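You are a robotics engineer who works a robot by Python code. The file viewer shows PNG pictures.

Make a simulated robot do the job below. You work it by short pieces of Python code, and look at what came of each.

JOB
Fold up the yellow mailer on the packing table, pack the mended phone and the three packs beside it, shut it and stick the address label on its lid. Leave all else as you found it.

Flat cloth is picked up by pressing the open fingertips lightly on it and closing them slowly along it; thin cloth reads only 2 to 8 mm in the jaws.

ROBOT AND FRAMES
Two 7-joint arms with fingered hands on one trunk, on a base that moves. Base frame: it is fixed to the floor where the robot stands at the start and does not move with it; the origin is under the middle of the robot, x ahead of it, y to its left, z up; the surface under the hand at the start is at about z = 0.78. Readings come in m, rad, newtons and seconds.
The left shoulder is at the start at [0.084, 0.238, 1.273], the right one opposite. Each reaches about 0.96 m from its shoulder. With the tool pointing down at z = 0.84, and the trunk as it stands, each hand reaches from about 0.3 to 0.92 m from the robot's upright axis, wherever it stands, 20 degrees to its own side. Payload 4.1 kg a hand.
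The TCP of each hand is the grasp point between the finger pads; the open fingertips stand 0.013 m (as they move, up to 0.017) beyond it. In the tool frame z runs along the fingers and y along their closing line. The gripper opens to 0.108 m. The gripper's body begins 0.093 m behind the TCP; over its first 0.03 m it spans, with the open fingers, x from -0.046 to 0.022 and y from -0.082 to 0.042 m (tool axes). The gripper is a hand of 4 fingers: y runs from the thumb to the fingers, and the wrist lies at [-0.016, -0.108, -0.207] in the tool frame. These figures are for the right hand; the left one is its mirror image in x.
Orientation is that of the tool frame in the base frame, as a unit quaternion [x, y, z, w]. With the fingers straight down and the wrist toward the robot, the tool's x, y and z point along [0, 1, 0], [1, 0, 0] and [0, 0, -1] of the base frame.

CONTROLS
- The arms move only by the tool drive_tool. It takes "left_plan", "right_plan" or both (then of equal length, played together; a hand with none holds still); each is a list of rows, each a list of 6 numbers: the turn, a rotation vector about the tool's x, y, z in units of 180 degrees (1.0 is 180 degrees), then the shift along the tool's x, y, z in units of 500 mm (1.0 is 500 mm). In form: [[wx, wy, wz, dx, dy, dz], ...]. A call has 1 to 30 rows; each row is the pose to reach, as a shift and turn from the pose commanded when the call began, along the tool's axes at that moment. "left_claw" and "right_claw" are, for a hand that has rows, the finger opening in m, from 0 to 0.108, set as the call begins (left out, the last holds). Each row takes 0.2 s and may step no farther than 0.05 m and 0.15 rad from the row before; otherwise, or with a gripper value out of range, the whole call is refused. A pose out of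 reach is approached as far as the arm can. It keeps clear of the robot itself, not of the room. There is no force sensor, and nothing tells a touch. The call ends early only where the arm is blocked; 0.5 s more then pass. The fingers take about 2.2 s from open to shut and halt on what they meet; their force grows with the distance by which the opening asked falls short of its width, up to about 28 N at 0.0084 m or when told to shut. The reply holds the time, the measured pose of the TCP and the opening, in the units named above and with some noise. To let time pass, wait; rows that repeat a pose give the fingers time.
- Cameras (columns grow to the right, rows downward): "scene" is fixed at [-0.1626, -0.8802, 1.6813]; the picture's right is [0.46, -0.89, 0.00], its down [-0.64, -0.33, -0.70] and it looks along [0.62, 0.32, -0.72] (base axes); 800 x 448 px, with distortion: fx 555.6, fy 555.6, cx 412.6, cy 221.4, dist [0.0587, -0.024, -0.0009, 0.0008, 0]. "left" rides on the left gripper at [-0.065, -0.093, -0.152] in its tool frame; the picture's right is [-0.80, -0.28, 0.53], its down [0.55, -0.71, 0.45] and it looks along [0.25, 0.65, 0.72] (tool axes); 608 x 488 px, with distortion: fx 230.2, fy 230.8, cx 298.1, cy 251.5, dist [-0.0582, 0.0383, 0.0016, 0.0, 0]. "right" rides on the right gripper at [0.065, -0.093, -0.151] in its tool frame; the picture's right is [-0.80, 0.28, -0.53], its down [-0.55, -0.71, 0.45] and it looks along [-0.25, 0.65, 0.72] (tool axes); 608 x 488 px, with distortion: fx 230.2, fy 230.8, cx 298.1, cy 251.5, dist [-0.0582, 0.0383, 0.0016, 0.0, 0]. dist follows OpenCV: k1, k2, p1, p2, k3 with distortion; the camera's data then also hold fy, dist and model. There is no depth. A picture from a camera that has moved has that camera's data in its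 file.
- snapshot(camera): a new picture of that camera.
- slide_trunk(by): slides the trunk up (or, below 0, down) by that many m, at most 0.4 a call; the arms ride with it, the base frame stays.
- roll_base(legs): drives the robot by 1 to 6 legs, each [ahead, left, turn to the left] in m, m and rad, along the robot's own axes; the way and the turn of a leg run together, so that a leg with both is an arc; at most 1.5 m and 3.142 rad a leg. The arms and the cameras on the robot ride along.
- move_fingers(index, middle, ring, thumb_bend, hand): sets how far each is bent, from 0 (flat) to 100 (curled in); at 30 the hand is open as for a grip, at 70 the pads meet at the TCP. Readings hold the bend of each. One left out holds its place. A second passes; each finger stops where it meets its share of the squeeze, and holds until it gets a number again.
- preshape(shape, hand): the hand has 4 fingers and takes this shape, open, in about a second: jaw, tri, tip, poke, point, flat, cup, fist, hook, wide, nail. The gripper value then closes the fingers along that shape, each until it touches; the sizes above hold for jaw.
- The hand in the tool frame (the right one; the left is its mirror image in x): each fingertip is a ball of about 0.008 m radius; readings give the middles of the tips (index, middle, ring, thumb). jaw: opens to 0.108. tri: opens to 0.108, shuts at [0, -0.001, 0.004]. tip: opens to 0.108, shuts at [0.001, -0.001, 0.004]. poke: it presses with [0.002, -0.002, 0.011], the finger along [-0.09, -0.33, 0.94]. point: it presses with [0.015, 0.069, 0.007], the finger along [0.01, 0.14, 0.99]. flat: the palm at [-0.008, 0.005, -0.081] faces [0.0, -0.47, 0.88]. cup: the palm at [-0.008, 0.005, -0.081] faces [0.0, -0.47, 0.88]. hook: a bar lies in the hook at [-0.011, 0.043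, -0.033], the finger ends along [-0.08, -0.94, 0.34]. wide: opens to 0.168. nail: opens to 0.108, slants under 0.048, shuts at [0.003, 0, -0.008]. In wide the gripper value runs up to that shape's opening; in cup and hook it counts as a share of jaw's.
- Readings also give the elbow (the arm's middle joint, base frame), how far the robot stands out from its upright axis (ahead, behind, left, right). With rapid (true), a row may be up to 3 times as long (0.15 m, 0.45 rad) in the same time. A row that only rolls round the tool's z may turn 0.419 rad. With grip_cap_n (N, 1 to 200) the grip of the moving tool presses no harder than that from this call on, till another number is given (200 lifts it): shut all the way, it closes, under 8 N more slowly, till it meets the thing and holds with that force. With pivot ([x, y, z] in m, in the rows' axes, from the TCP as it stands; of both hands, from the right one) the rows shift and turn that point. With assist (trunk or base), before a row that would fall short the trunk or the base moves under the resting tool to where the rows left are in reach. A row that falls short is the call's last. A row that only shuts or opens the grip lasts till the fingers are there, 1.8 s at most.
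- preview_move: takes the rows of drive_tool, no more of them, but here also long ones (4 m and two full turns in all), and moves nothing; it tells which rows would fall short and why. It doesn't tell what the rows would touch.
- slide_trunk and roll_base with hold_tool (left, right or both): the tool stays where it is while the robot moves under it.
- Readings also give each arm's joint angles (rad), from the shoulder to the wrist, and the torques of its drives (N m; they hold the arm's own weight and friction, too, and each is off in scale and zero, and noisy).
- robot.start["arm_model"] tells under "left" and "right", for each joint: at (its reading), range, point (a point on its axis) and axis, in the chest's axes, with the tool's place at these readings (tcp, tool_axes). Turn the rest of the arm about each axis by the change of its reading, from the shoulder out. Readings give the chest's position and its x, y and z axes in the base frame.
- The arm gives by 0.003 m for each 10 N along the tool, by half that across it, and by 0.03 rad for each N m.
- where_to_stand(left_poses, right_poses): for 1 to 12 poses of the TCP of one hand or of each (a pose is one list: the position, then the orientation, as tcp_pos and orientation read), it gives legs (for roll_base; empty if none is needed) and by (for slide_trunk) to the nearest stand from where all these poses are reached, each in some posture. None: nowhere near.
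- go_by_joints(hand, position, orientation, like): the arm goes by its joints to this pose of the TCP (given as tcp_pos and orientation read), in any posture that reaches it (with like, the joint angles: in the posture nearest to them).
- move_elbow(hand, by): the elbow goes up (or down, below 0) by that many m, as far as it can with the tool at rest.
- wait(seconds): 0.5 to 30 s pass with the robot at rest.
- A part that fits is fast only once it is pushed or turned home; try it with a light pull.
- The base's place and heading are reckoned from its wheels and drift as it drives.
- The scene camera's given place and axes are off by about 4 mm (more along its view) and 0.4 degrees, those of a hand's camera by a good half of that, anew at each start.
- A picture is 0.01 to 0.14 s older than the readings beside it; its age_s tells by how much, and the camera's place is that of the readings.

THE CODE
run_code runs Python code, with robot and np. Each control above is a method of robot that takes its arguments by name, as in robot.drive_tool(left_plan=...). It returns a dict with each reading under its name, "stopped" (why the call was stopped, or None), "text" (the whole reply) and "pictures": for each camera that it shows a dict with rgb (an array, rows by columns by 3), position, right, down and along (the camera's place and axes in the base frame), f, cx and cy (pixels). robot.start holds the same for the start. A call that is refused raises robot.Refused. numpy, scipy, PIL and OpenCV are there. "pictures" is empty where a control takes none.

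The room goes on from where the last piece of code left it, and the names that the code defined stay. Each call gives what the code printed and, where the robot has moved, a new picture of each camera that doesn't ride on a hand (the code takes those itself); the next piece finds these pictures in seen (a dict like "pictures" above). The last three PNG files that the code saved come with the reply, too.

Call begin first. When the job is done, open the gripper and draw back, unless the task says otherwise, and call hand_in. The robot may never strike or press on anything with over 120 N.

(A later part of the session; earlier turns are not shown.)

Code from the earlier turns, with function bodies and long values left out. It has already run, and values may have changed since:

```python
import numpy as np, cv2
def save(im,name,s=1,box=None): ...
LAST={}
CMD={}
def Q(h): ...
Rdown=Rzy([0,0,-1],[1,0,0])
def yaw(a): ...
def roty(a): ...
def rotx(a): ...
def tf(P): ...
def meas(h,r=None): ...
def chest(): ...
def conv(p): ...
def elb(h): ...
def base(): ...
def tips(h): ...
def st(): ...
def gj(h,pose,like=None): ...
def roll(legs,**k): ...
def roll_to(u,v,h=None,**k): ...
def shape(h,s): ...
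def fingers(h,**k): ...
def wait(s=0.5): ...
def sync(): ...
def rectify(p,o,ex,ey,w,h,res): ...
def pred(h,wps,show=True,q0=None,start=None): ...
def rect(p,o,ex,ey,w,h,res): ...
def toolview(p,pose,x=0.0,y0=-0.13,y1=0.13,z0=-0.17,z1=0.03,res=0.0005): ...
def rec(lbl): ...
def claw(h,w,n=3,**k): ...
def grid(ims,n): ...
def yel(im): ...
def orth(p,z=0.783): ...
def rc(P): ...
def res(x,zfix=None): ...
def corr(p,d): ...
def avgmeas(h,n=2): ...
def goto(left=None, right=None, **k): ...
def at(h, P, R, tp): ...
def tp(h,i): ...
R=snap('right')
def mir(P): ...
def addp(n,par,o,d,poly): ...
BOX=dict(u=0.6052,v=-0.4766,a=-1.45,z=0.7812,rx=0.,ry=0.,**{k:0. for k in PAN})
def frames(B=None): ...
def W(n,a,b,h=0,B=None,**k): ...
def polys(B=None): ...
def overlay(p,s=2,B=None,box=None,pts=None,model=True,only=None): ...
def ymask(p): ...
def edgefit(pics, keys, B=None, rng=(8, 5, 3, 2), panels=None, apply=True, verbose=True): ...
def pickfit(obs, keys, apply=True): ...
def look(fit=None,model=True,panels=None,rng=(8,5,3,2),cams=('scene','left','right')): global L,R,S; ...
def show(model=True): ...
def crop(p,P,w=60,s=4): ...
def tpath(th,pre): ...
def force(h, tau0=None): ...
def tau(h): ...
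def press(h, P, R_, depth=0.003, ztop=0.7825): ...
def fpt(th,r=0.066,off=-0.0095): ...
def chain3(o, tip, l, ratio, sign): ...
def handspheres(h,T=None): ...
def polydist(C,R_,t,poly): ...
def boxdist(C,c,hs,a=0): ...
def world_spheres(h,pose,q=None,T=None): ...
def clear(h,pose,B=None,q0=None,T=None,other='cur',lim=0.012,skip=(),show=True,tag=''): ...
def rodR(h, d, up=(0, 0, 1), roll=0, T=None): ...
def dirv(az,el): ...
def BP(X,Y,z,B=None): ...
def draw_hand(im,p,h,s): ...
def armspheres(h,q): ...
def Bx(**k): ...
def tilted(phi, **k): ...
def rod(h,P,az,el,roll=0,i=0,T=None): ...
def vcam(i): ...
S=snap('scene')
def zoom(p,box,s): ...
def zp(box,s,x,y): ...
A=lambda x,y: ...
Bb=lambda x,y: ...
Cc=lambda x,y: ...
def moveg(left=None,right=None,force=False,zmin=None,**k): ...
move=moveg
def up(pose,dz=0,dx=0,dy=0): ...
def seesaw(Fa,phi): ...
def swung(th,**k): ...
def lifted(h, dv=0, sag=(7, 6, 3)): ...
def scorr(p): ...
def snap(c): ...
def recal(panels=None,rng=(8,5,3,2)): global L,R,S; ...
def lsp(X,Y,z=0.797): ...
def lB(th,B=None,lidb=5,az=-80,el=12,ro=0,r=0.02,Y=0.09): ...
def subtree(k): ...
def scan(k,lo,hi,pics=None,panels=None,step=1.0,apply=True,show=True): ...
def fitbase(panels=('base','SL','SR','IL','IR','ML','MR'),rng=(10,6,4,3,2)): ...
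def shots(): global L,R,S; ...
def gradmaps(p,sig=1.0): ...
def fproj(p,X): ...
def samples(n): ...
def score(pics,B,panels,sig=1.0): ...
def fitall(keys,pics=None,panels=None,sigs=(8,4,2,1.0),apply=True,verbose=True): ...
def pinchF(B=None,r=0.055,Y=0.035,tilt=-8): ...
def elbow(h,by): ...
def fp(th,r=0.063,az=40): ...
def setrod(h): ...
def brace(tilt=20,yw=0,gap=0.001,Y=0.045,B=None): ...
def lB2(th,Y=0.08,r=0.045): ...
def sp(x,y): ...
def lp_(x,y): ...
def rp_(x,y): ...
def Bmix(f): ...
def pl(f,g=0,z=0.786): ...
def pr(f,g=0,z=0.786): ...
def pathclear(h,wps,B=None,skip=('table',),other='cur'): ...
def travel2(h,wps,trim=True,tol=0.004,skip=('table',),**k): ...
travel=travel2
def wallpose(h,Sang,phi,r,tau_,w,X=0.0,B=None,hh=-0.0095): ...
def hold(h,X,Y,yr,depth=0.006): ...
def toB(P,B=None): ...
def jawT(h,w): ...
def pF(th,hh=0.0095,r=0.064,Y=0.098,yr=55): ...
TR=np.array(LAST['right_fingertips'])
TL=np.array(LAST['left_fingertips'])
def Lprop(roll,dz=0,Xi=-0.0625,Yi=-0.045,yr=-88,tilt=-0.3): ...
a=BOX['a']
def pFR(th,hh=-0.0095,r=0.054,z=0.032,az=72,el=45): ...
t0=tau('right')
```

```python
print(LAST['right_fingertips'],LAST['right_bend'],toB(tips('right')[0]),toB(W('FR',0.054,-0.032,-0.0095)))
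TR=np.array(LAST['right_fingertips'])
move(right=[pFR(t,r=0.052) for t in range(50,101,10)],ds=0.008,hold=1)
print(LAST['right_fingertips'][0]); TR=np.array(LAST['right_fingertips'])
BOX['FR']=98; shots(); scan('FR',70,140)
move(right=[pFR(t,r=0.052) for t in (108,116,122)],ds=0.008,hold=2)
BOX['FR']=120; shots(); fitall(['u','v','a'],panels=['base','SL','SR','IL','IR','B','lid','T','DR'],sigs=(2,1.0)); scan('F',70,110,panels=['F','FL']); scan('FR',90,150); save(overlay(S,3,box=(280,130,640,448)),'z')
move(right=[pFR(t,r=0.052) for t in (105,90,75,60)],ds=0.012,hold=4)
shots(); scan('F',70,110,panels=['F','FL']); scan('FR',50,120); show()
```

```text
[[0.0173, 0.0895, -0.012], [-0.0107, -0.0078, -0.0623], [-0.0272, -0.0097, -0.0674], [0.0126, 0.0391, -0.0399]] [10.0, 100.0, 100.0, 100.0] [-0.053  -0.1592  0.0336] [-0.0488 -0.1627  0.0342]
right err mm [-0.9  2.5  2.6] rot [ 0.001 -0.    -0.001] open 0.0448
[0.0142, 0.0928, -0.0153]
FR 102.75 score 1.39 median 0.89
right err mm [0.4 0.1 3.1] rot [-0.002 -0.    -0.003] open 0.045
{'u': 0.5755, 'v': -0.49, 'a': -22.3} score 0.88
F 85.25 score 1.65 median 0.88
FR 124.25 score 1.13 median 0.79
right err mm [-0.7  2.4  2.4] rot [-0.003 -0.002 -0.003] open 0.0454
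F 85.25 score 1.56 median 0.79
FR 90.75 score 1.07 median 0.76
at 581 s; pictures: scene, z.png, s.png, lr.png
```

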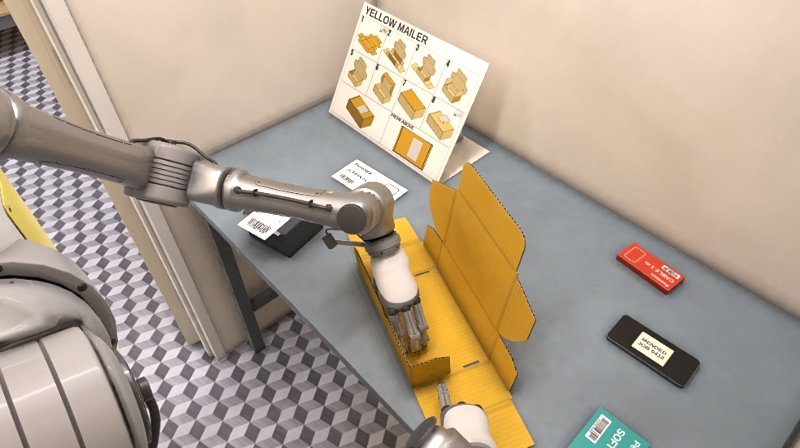

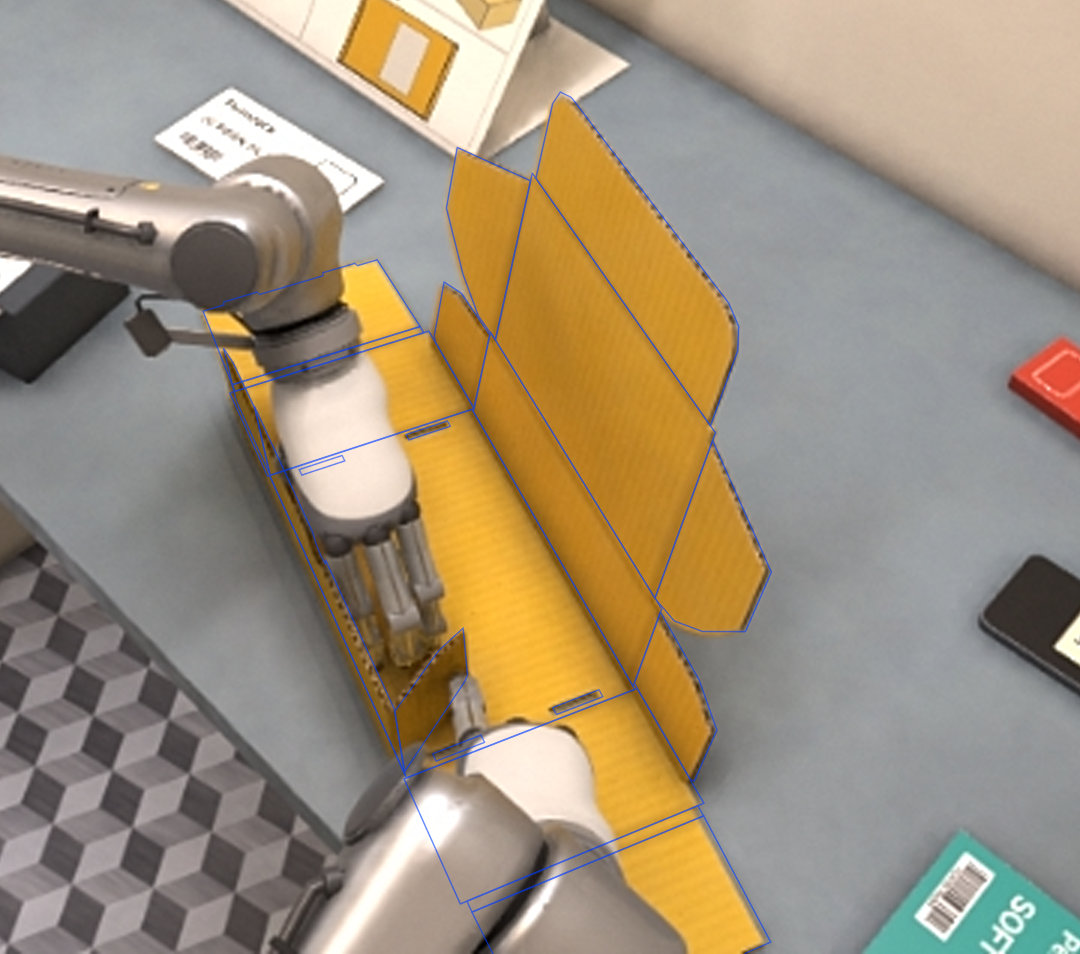

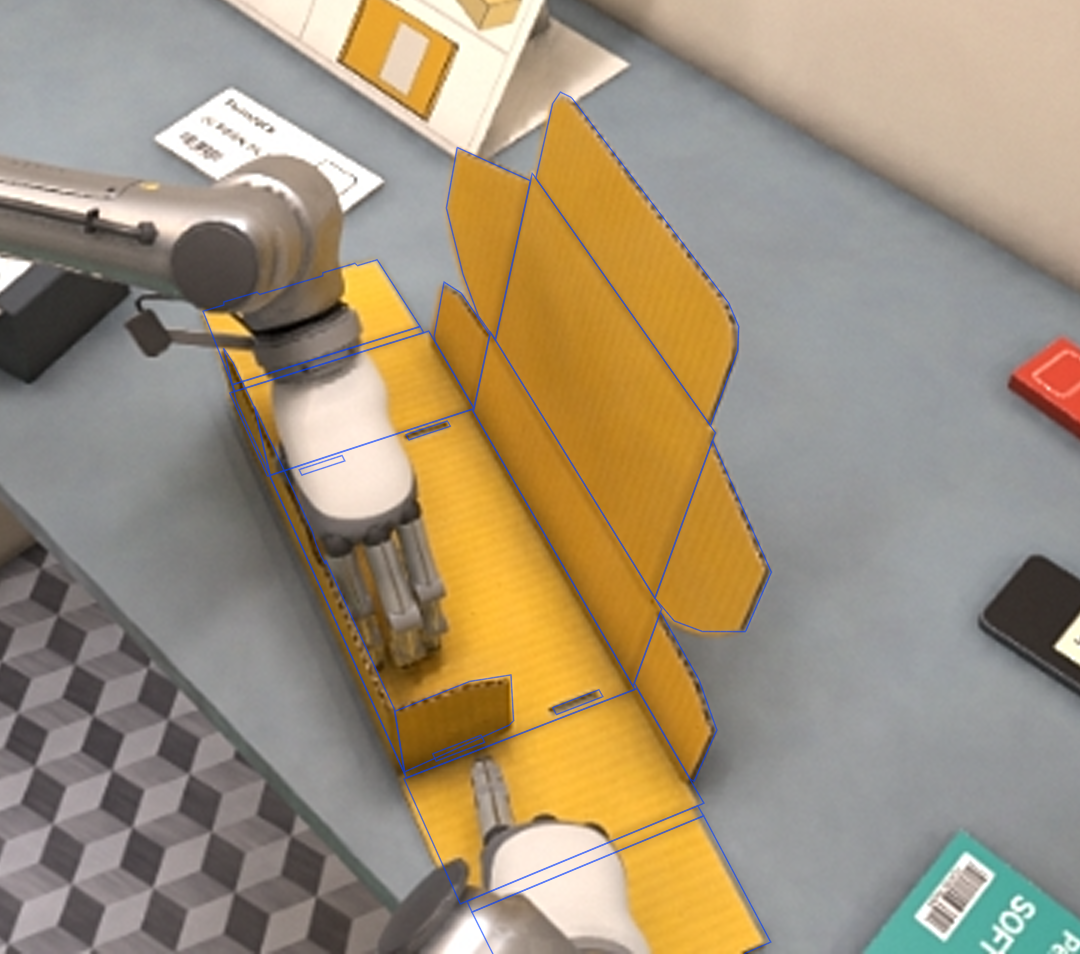

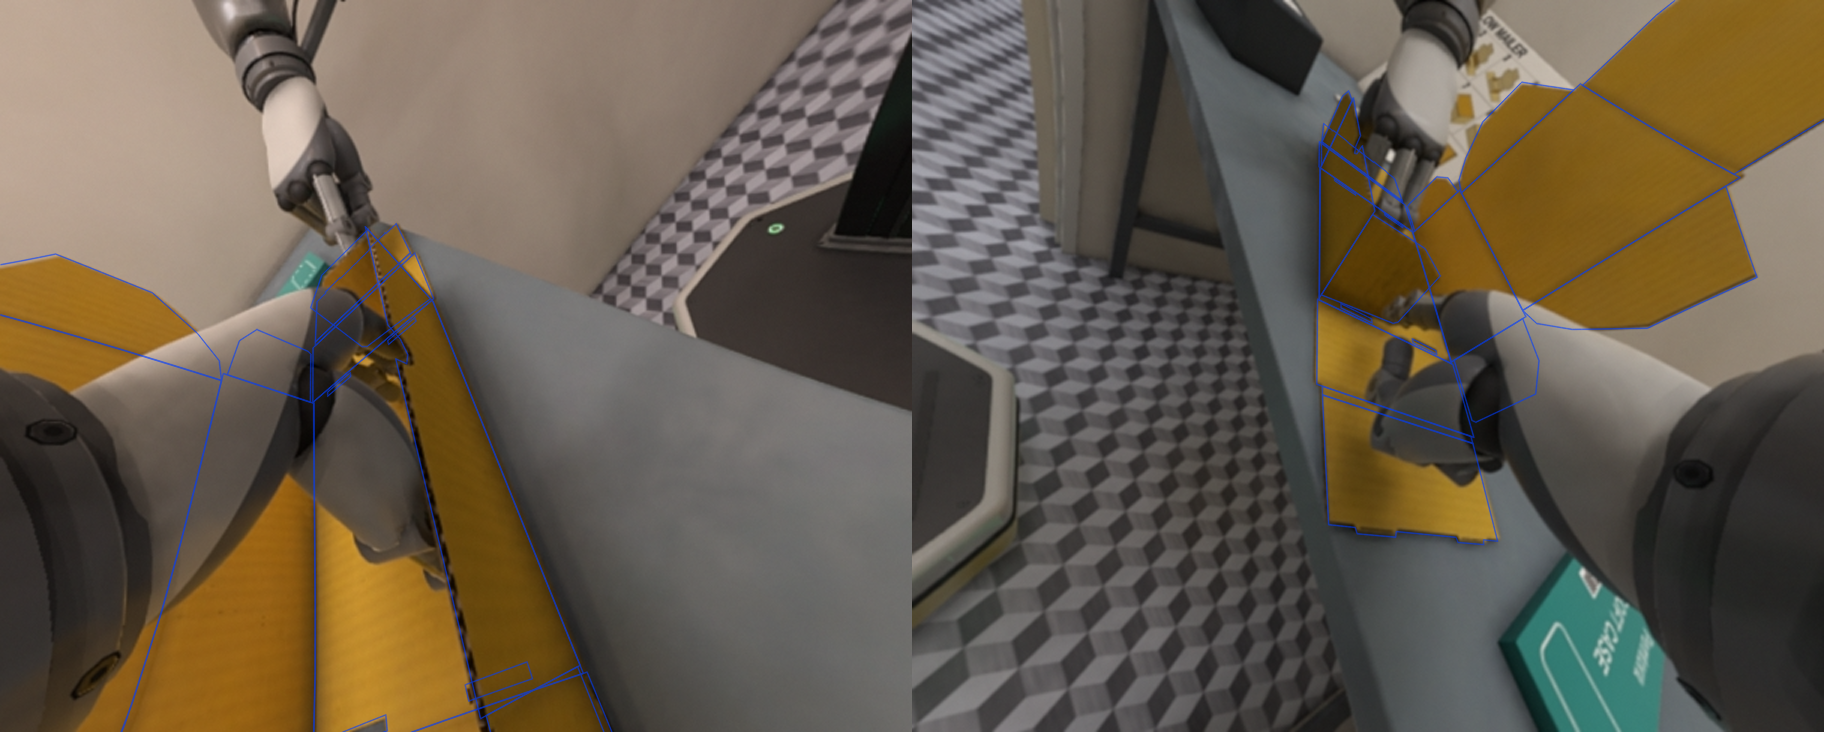

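```python
move(left=[Lprop(5,0.0,Xi=-0.060),Lprop(5,0.015,Xi=-0.055)],ds=0.006,dr=0.05,quiet=True,zmin=0.778)
hold('left',-0.003,0.012,-80,0.007)
shots(); fitall(['u','v','a','F','B','FR'],sigs=(2,1.0)); a=BOX['a']
TR=np.array(LAST['right_fingertips']); print(TR[0])
def pBR(th,hh=-0.0095,r=0.052,z=0.028,az=103,el=33): return rod('right',W('BR',r,z,hh,BR=th),a+az,el,T=TR)
for th in (0,30,60,100,124): clear('right',pBR(th),Bx(BR=th),lim=0.012)
w0=rod('right',BP(0.0,-0.225,0.84),a+90,38,T=TR); w1=rod('right',BP(0.10,-0.225,0.825),a+103,35,T=TR)
wp=[w0,w1,pBR(0,-0.024),pBR(0,-0.015)]
print(pathclear('right',wp)); pred('right',wp)
```

```text
hold force [-2.   1.5 15.1] tips z [0.7909 0.7917 0.7948 0.7899]
{'u': 0.5748, 'v': -0.4886, 'a': -22.6, 'F': 87.6, 'B': 82.7, 'FR': 90.3} score 1.24
[ 0.0141  0.0937 -0.0159]
 right ik 0.000 marg 0.60 elb [ 0.28 -0.83  1.08] | BR-indexM 0, table-thumbM 10, case-thumbP 10
 right ik 0.000 marg 0.62 elb [ 0.23 -0.83  1.06] | BR-indexD 1
 right ik 0.000 marg 0.65 elb [ 0.21 -0.83  1.04] | BR-indexD 0
 right ik 0.000 marg 0.69 elb [ 0.2  -0.82  1.03] | BR-indexD 1
 right ik 0.000 marg 0.70 elb [ 0.21 -0.81  1.03] | BR-indexD 1, other:ringM-indexD 33
(np.float64(0.0037197028641813654), 'case', 'thumbP', array([ 0.597, -0.778,  0.766]))
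right pred q [ 0.49  0.51 -0.05  0.8   1.51 -1.44 -1.78] ikerr 0.0001 marg 0.51 elbV -0.86 elbZmin 1.00
at 589 s; pictures: scene
```

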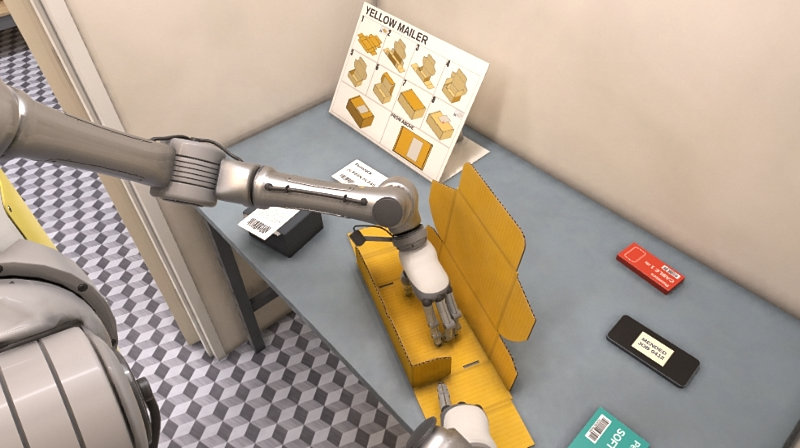

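```python
def pBR(th,hh=-0.0095,r=0.052,z=0.03,az=104,el=38): return rod('right',W('BR',r,z,hh,BR=th),a+az,el,T=TR)
for th in (0,30,60,100,124): clear('right',pBR(th),Bx(BR=th),lim=0.016)
w0=rod('right',BP(0.0,-0.225,0.845),a+90,40,T=TR); w1=rod('right',BP(0.10,-0.222,0.835),a+103,38,T=TR)
wp=[w0,w1,pBR(0,-0.022),pBR(0,-0.015)]
print(pathclear('right',wp))
travel('right',wp); print(toB(tips('right')[0]),LAST['right_fingertips'][0])
move(right=[pBR(t) for t in range(0,51,10)],ds=0.007,hold=1); print(LAST['right_fingertips'][0])
BOX['BR']=42; shots(); fitall(['u','v','a'],panels=['base','SL','SR','IL','IR','F','FR','FL'],sigs=(2,1.0)); scan('B',75,100,panels=['B','lid','T','DR','DL']); scan('BR',10,90); show()
```

```text
right ik 0.000 marg 0.61 elb [ 0.26 -0.83  1.07] | BR-indexM -0
 right ik 0.000 marg 0.63 elb [ 0.23 -0.84  1.06] | BR-indexD 0
 right ik 0.000 marg 0.65 elb [ 0.21 -0.84  1.05] | BR-indexD 1
 right ik 0.000 marg 0.67 elb [ 0.2  -0.82  1.04] | BR-indexD 0
 right ik 0.000 marg 0.69 elb [ 0.21 -0.81  1.03] | BR-indexD 1, DR-ringP 3, other:ringM-indexD 34
(np.float64(0.0054812760071486525), 'BR', 'indexM', array([ 0.595, -0.768,  0.772]))
[ 0.0935 -0.1673  0.0283] [0.0141, 0.0937, -0.0159]
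right err mm [-0.3  2.   0.4] rot [-0.002 -0.    -0.009] open 0.045
[0.0137, 0.093, -0.0152]
{'u': 0.575, 'v': -0.489, 'a': -22.6} score 1.35
B 87.25 score 1.21 median 0.30
BR 49.75 score 1.63 median 0.82
at 602 s; pictures: scene, s.png, lr.png
```

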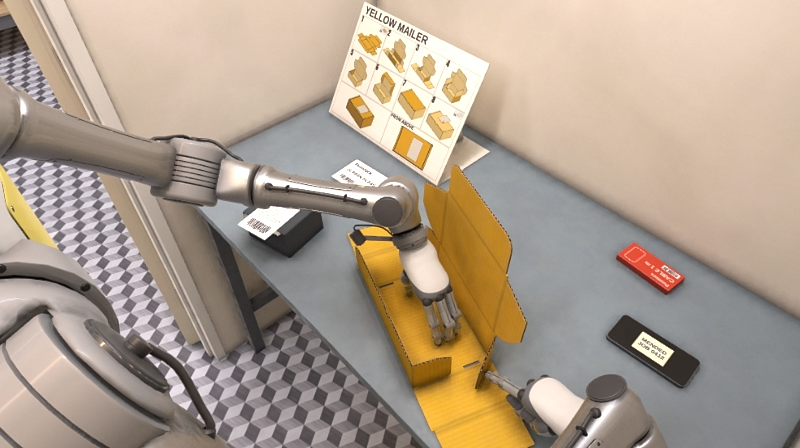

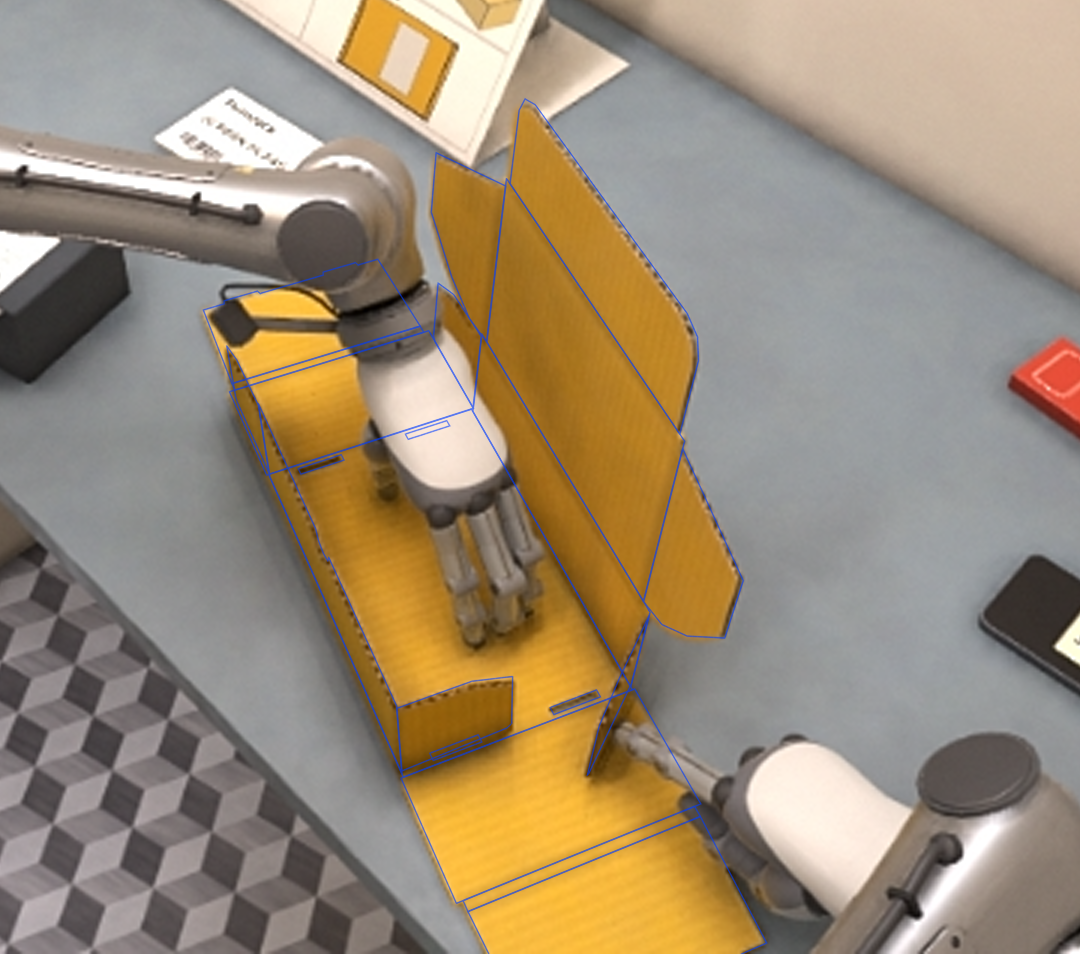

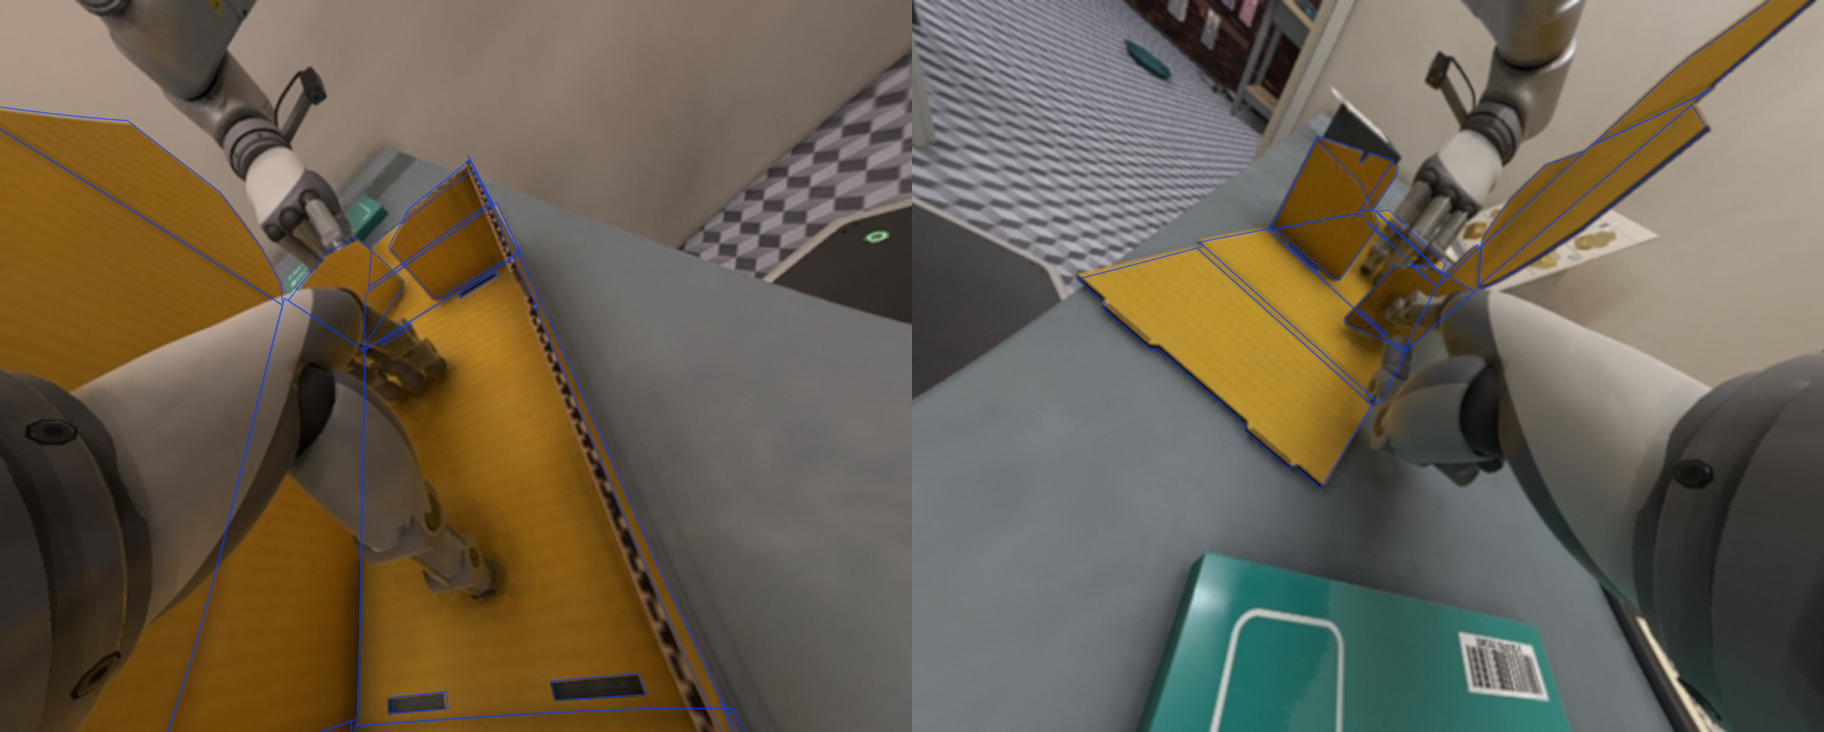

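```python
BOX['B']=84.5
def pBR2(t): 
    f=np.clip((t-50)/50,0,1); return pBR(t,az=104-14*f,el=38-3*f)
for th in (100,124): clear('right',pBR2(th),Bx(BR=th,B=87),lim=0.016)
move(right=[pBR2(t) for t in range(55,106,10)],ds=0.008,hold=1)
BOX['BR']=105; shots(); scan('B',70,100,panels=['B','lid','T','DR','DL']); scan('BR',80,140); print(toB(tips('right')[0]))
move(right=[pBR2(t) for t in (113,119)],ds=0.008,hold=2)
shots(); scan('B',70,100,panels=['B','lid','T','DR','DL']); scan('BR',90,150); save(overlay(S,3,box=(280,130,640,448)),'z')
move(right=[pBR2(t) for t in (105,90,75,62)],ds=0.012,hold=4)
shots(); scan('B',70,100,panels=['B','lid','T','DR','DL']); scan('BR',50,120); show()
```

```text
right ik 0.000 marg 0.80 elb [ 0.14 -0.8   1.01] | BR-indexD 1
 right ik 0.000 marg 0.80 elb [ 0.15 -0.79  1.01] | BR-indexD -0, other:ringM-indexD 34
right err mm [ 0.   0.4 -0. ] rot [-0.002  0.002 -0.006] open 0.045
B 85.25 score 1.16 median 0.23
BR 107.25 score 1.18 median 0.74
[ 0.0259 -0.1113  0.0338]
right err mm [0.8 2.  0.8] rot [-0.001 -0.    -0.007] open 0.045
B 84.25 score 1.15 median 0.22
BR 118.0 score 1.10 median 0.78
right err mm [-0.7  3.   0.3] rot [ 0.004 -0.    -0.009] open 0.0449
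B 83.0 score 1.21 median 0.24
BR 88.5 score 1.40 median 0.70
at 615 s; pictures: scene, z.png, s.png, lr.png
```

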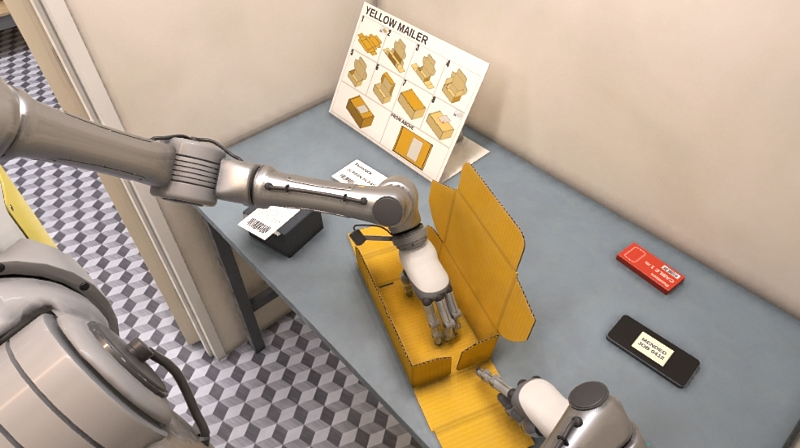

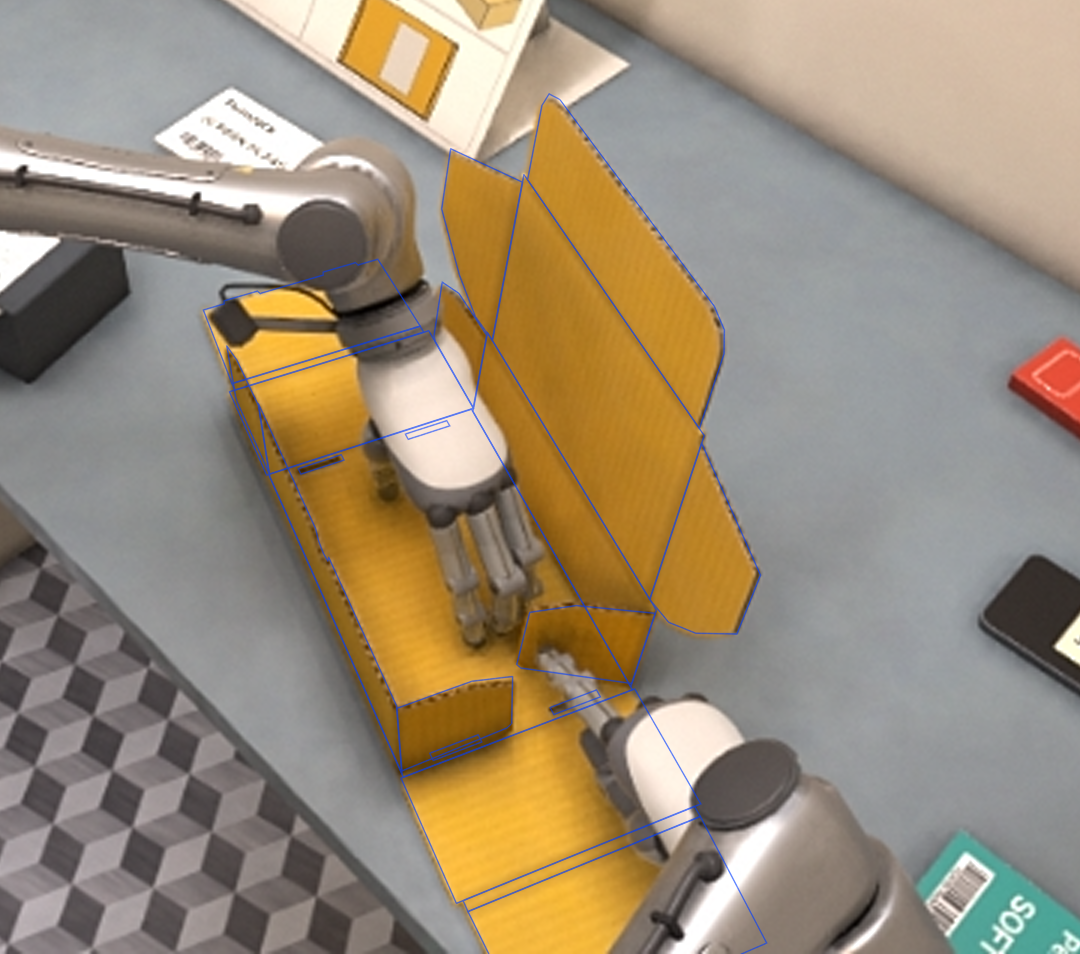

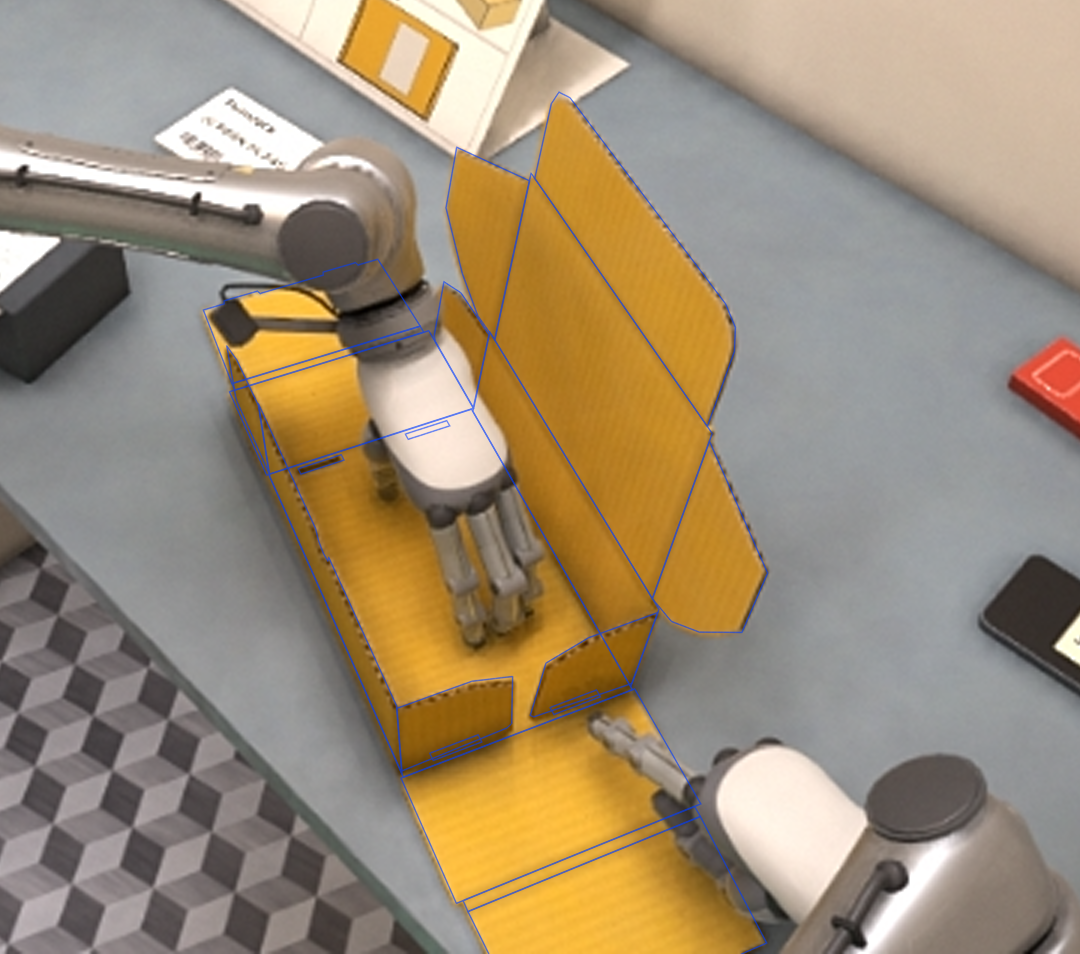

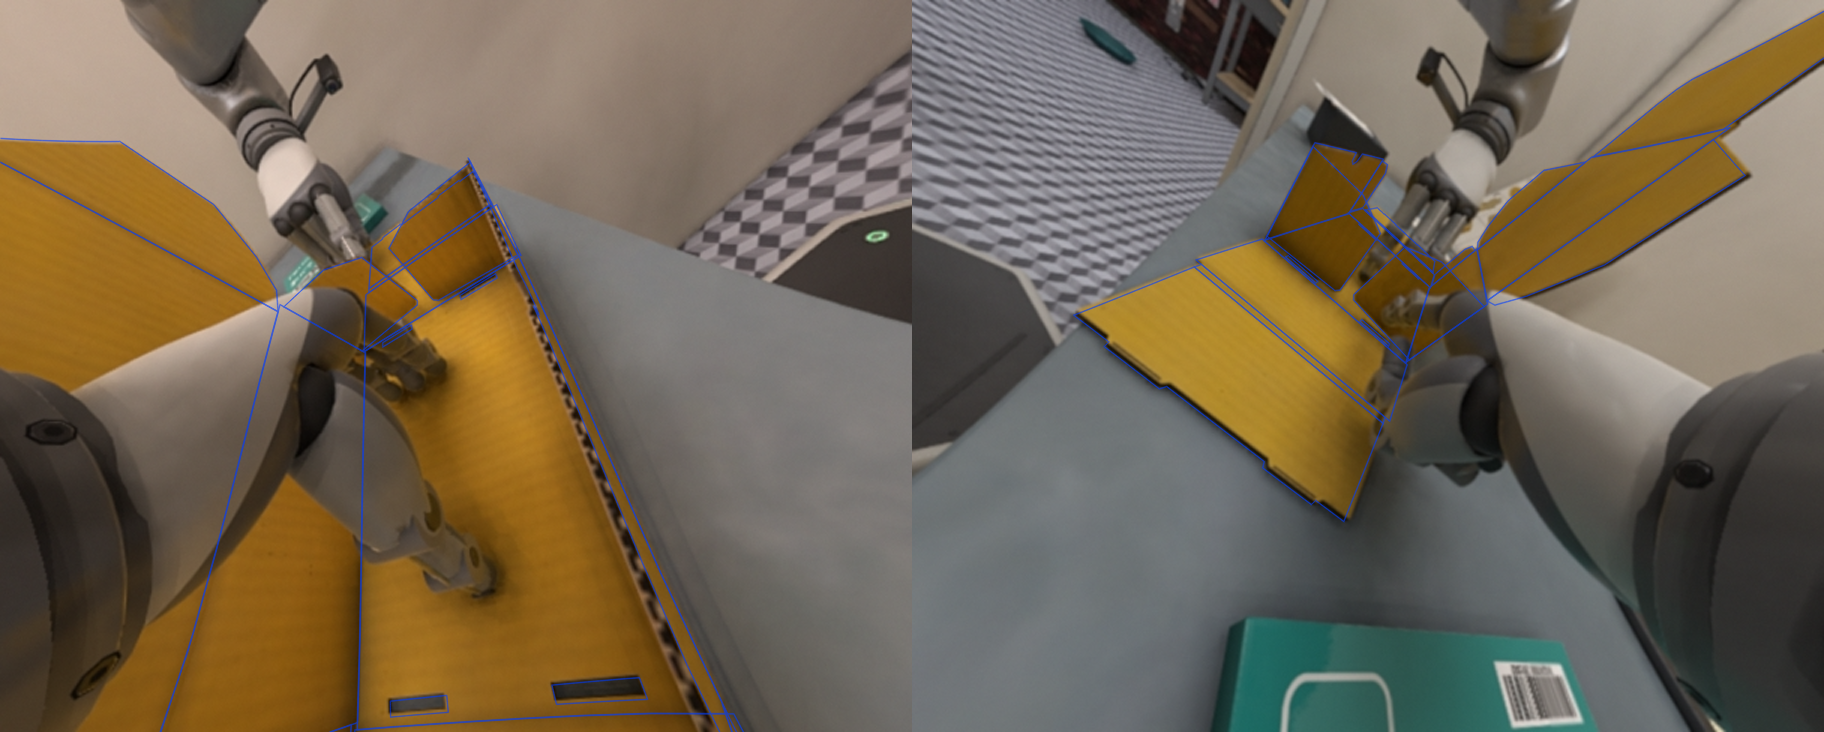

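```python
w0=rod('right',BP(-0.02,-0.24,0.86),a+80,38,T=TR)
travel('right',[w0],trim=False,tol=0.002)
move(left=up(CMD['left'],0.016),quiet=True)
TL=np.array(LAST['left_fingertips'])
def Lp(Xi,dz=0.008): return Lprop(8,dz,Xi=Xi,Yi=-0.055,yr=-97)
for X in (-0.05,-0.065): clear('left',Lp(X),lim=0.012)
travel('left',[Lp(-0.052)],tol=0.002)
move(left=[Lp(-0.085)],ds=0.005,hold=1)
move(left=[Lp(-0.065)],ds=0.01,hold=1)
BOX['a']-=3; BOX['u']-=0.014; BOX['v']+=0.006
shots(); fitall(['u','v','a'],sigs=(8,4,2)); fitall(['u','v','a','F','B','FR','BR'],sigs=(2,1.0)); a=BOX['a']; print(W('IR',0.0755,-0.069),W('IR',0,-0.072),W('IR',0.0755,0.0)); show()
```

```text
left ik 0.000 marg 0.55 elb [ 0.39 -0.18  1.11] | base-middleD 6, table-middleD 8
 left ik 0.000 marg 0.59 elb [ 0.38 -0.17  1.1 ] | F-indexD 1, base-middleD 6, table-middleD 8
left err mm [-3.2  2.1 -1.5] rot [ 0.003 -0.004 -0.002] open 0.1034
left err mm [-2.7  1.3 -1.3] rot [ 0.002  0.    -0.003] open 0.1042
{'u': 0.5558, 'v': -0.484, 'a': -26.0} score 1.14
{'u': 0.5547, 'v': -0.4836, 'a': -25.8, 'F': 89.3, 'B': 82.6, 'FR': 91.0, 'BR': 90.8} score 1.21
[ 0.3712 -0.7048  0.7812] [ 0.4014 -0.6355  0.7812] [ 0.4333 -0.7348  0.7812]
at 626 s; pictures: scene, s.png, lr.png
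```

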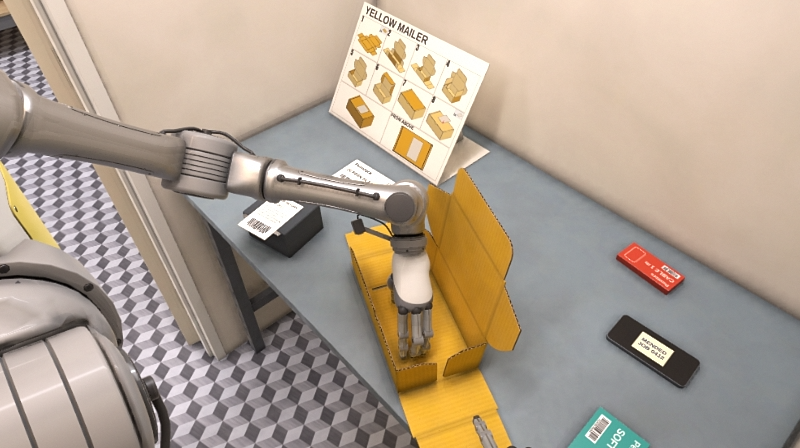

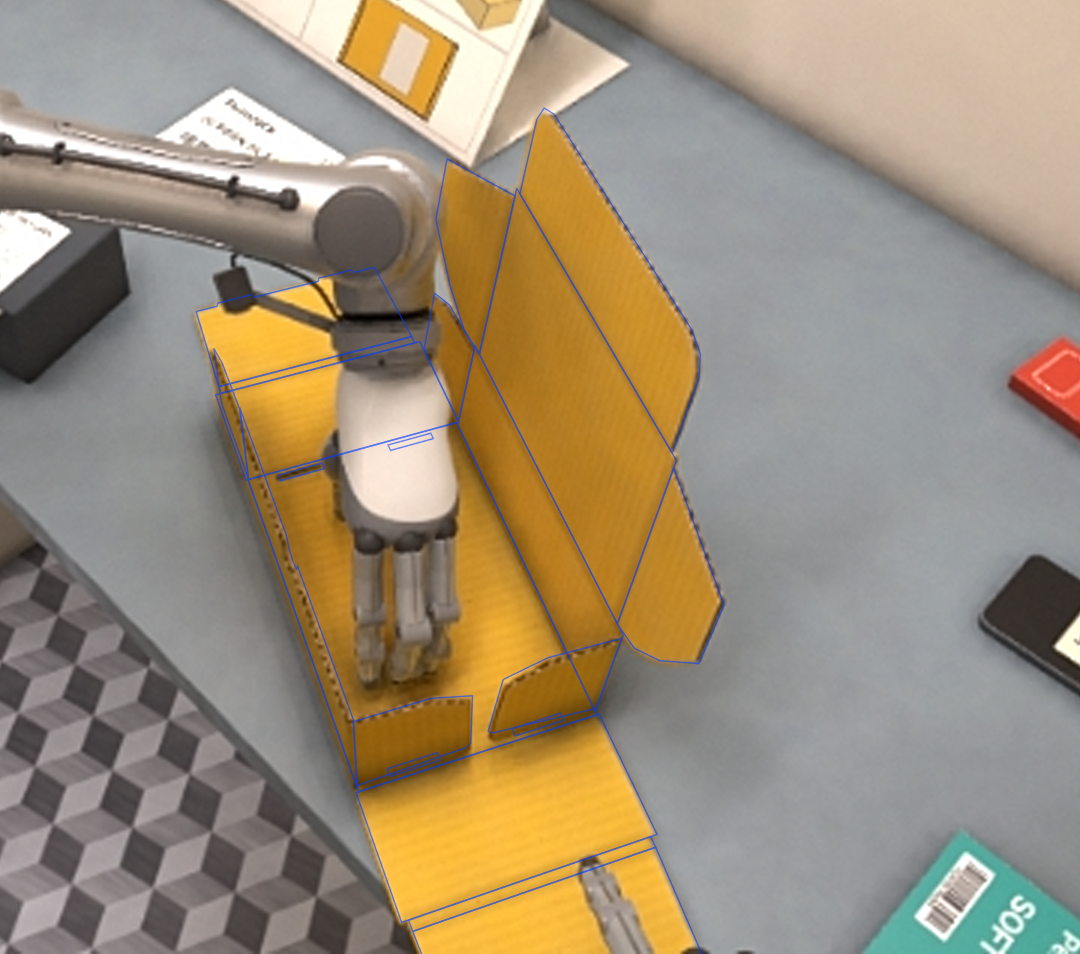

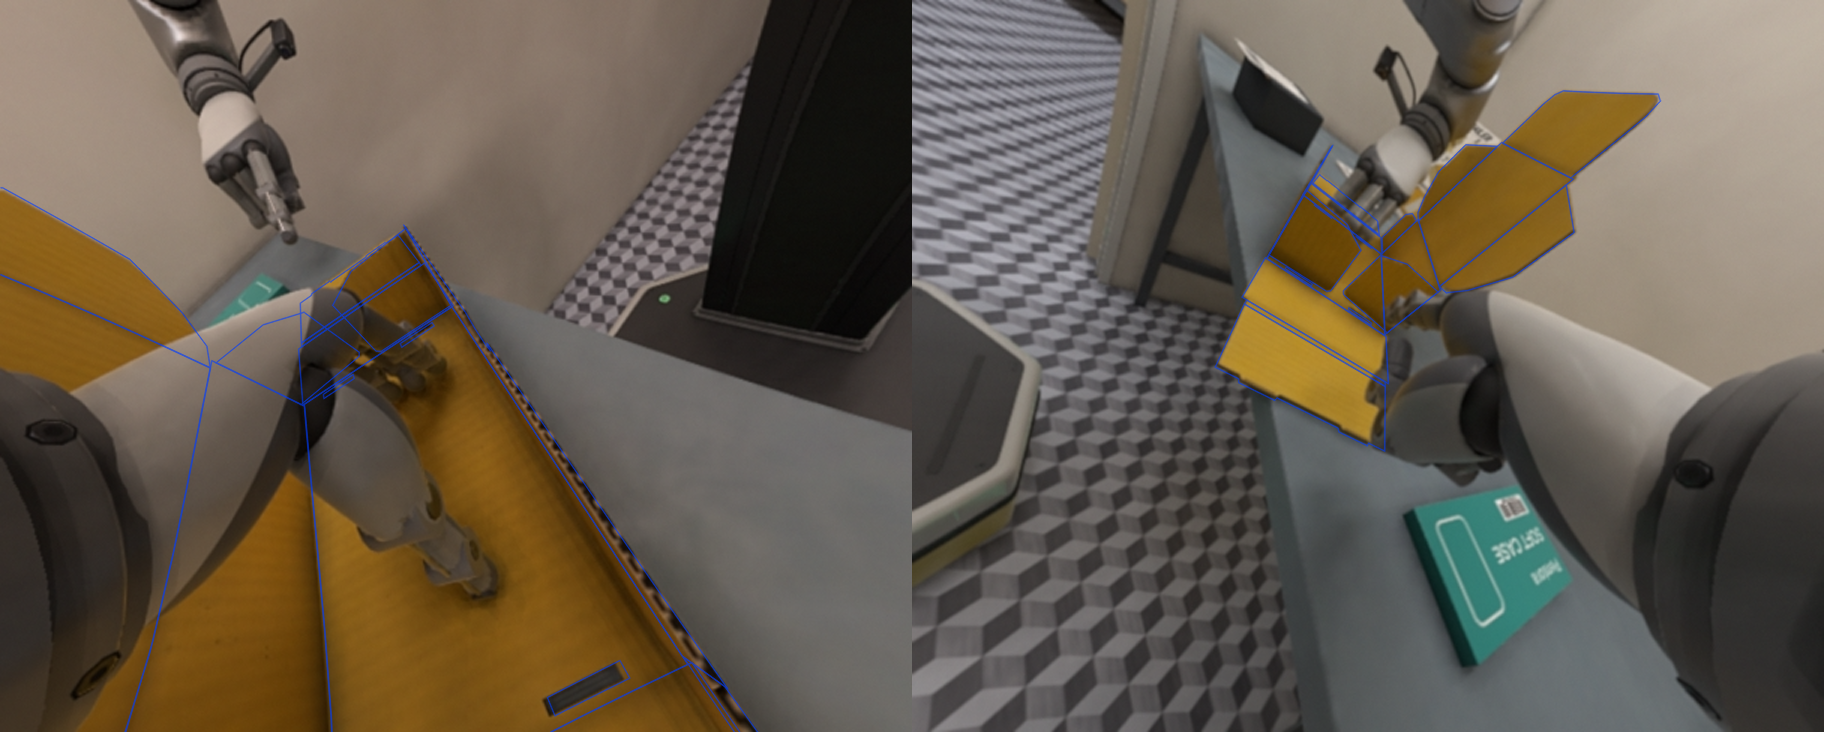

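```python
hold('left',-0.003,0.012,-80,0.006)
TR=np.array(LAST['right_fingertips'])
def pS(th,r,X,az,el,hh=-0.0095): return rod('right',W('SR',r,X,hh,SR=th),a+az,el,T=TR)
seq=[(0,0.147,-0.058,65,10,-0.022),(6,0.147,-0.058,65,10,-0.0095),(14,0.145,-0.056,65,12,-0.0095),(22,0.14,-0.045,70,15,-0.0095),(32,0.135,-0.03,75,18,-0.0095),(45,0.13,-0.015,80,20,-0.0095),(60,0.12,-0.005,82,20,-0.0095),(75,0.11,0,84,20,-0.0095),(90,0.105,0,85,20,-0.0095)]
q=None
for s in seq:
    q,_=clear('right',pS(*s),Bx(SR=s[0]),q0=q,lim=0.016,tag=str(s[:1]))
p0=pS(*seq[0]); d=dirv(a+65,0)
wp=[rod('right',p0[0]+p0[1].apply(TR[0])-d*0.05+[0,0,0.075],a+70,25,T=TR),(p0[0]-d*0.045,p0[1]),p0]
print(pathclear('right',wp,skip=())); pred('right',wp); print(p0[0]+p0[1].apply(TR[0]))
```

```text
hold force [-0.7  2.1 18.4] tips z [0.7916 0.7914 0.7953 0.7907]
(0,) right ik 0.000 marg 0.64 elb [-0.03 -0.74  1.  ] | IR-indexM 4, table-indexD 11
(6,) right ik 0.000 marg 0.65 elb [-0.05 -0.74  1.  ] | IR-indexM -6, table-indexD 13
(14,) right ik 0.000 marg 0.67 elb [-0.07 -0.74  1.01] | IR-indexM -4
(22,) right ik 0.000 marg 0.74 elb [-0.06 -0.77  1.01] | IR-indexM -3
(32,) right ik 0.000 marg 0.77 elb [-0.04 -0.8   1.02] | IR-indexM -1
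(45,) right ik 0.000 marg 0.73 elb [-0.02 -0.82  1.02] | IR-indexD 0
(60,) right ik 0.000 marg 0.70 elb [ 0.   -0.82  1.02] | IR-indexD 1
(75,) right ik 0.000 marg 0.70 elb [ 0.03 -0.82  1.01] | IR-indexD 1
(90,) right ik 0.000 marg 0.70 elb [ 0.04 -0.81  1.01] | IR-indexD 0, MR-indexD 13
(np.float64(0.004291566462425476), 'IR', 'indexM', array([ 0.347, -0.745,  0.685]))
right pred q [-0.32  0.2   0.41  1.34  1.85 -1.19 -1.94] ikerr 0.0000 marg 0.60 elbV -0.83 elbZmin 0.99
[ 0.3872 -0.6969  0.7592]
at 630 s; pictures: scene
```

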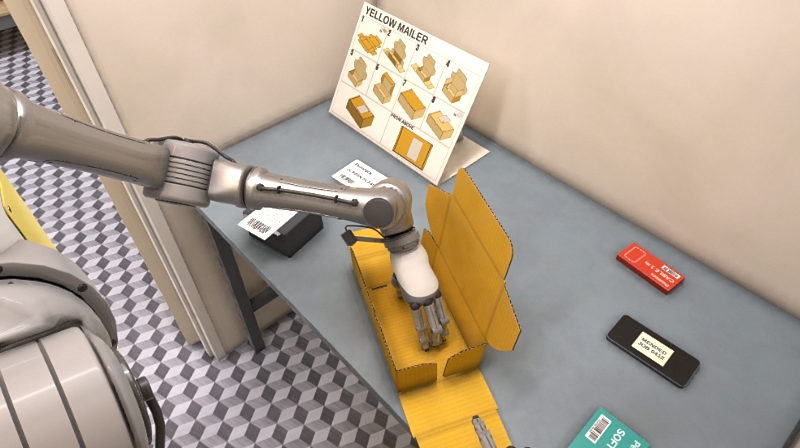

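```python
seq[0]=(0,0.147,-0.058,65,10,-0.025); p0=pS(*seq[0])
wp=[rod('right',p0[0]+p0[1].apply(TR[0])-d*0.05+[0,0,0.08],a+70,25,T=TR),(p0[0]-d*0.045,p0[1]),p0]
travel('right',wp,skip=()); print(tips('right')[0])
shots(); save(R,'z',1.5)
move(right=[pS(*s) for s in seq[1:4]],ds=0.008,dr=0.04,hold=1); print(LAST['right_fingertips'][0])
BOX['SR']=20; shots(); scan('SR',0,40,panels=['SR']); scan('MR',-15,30); show()
```

```text
[ 0.3873 -0.6962  0.7556]
right err mm [-0.4  1.1  1. ] rot [-0.002  0.005  0.001] open 0.0452
[0.0136, 0.0929, -0.0151]
SR 7.5 score 1.48 median 1.22
MR 29.25 score 1.26 median 0.55
at 644 s; pictures: scene, z.png, s.png, lr.png
```

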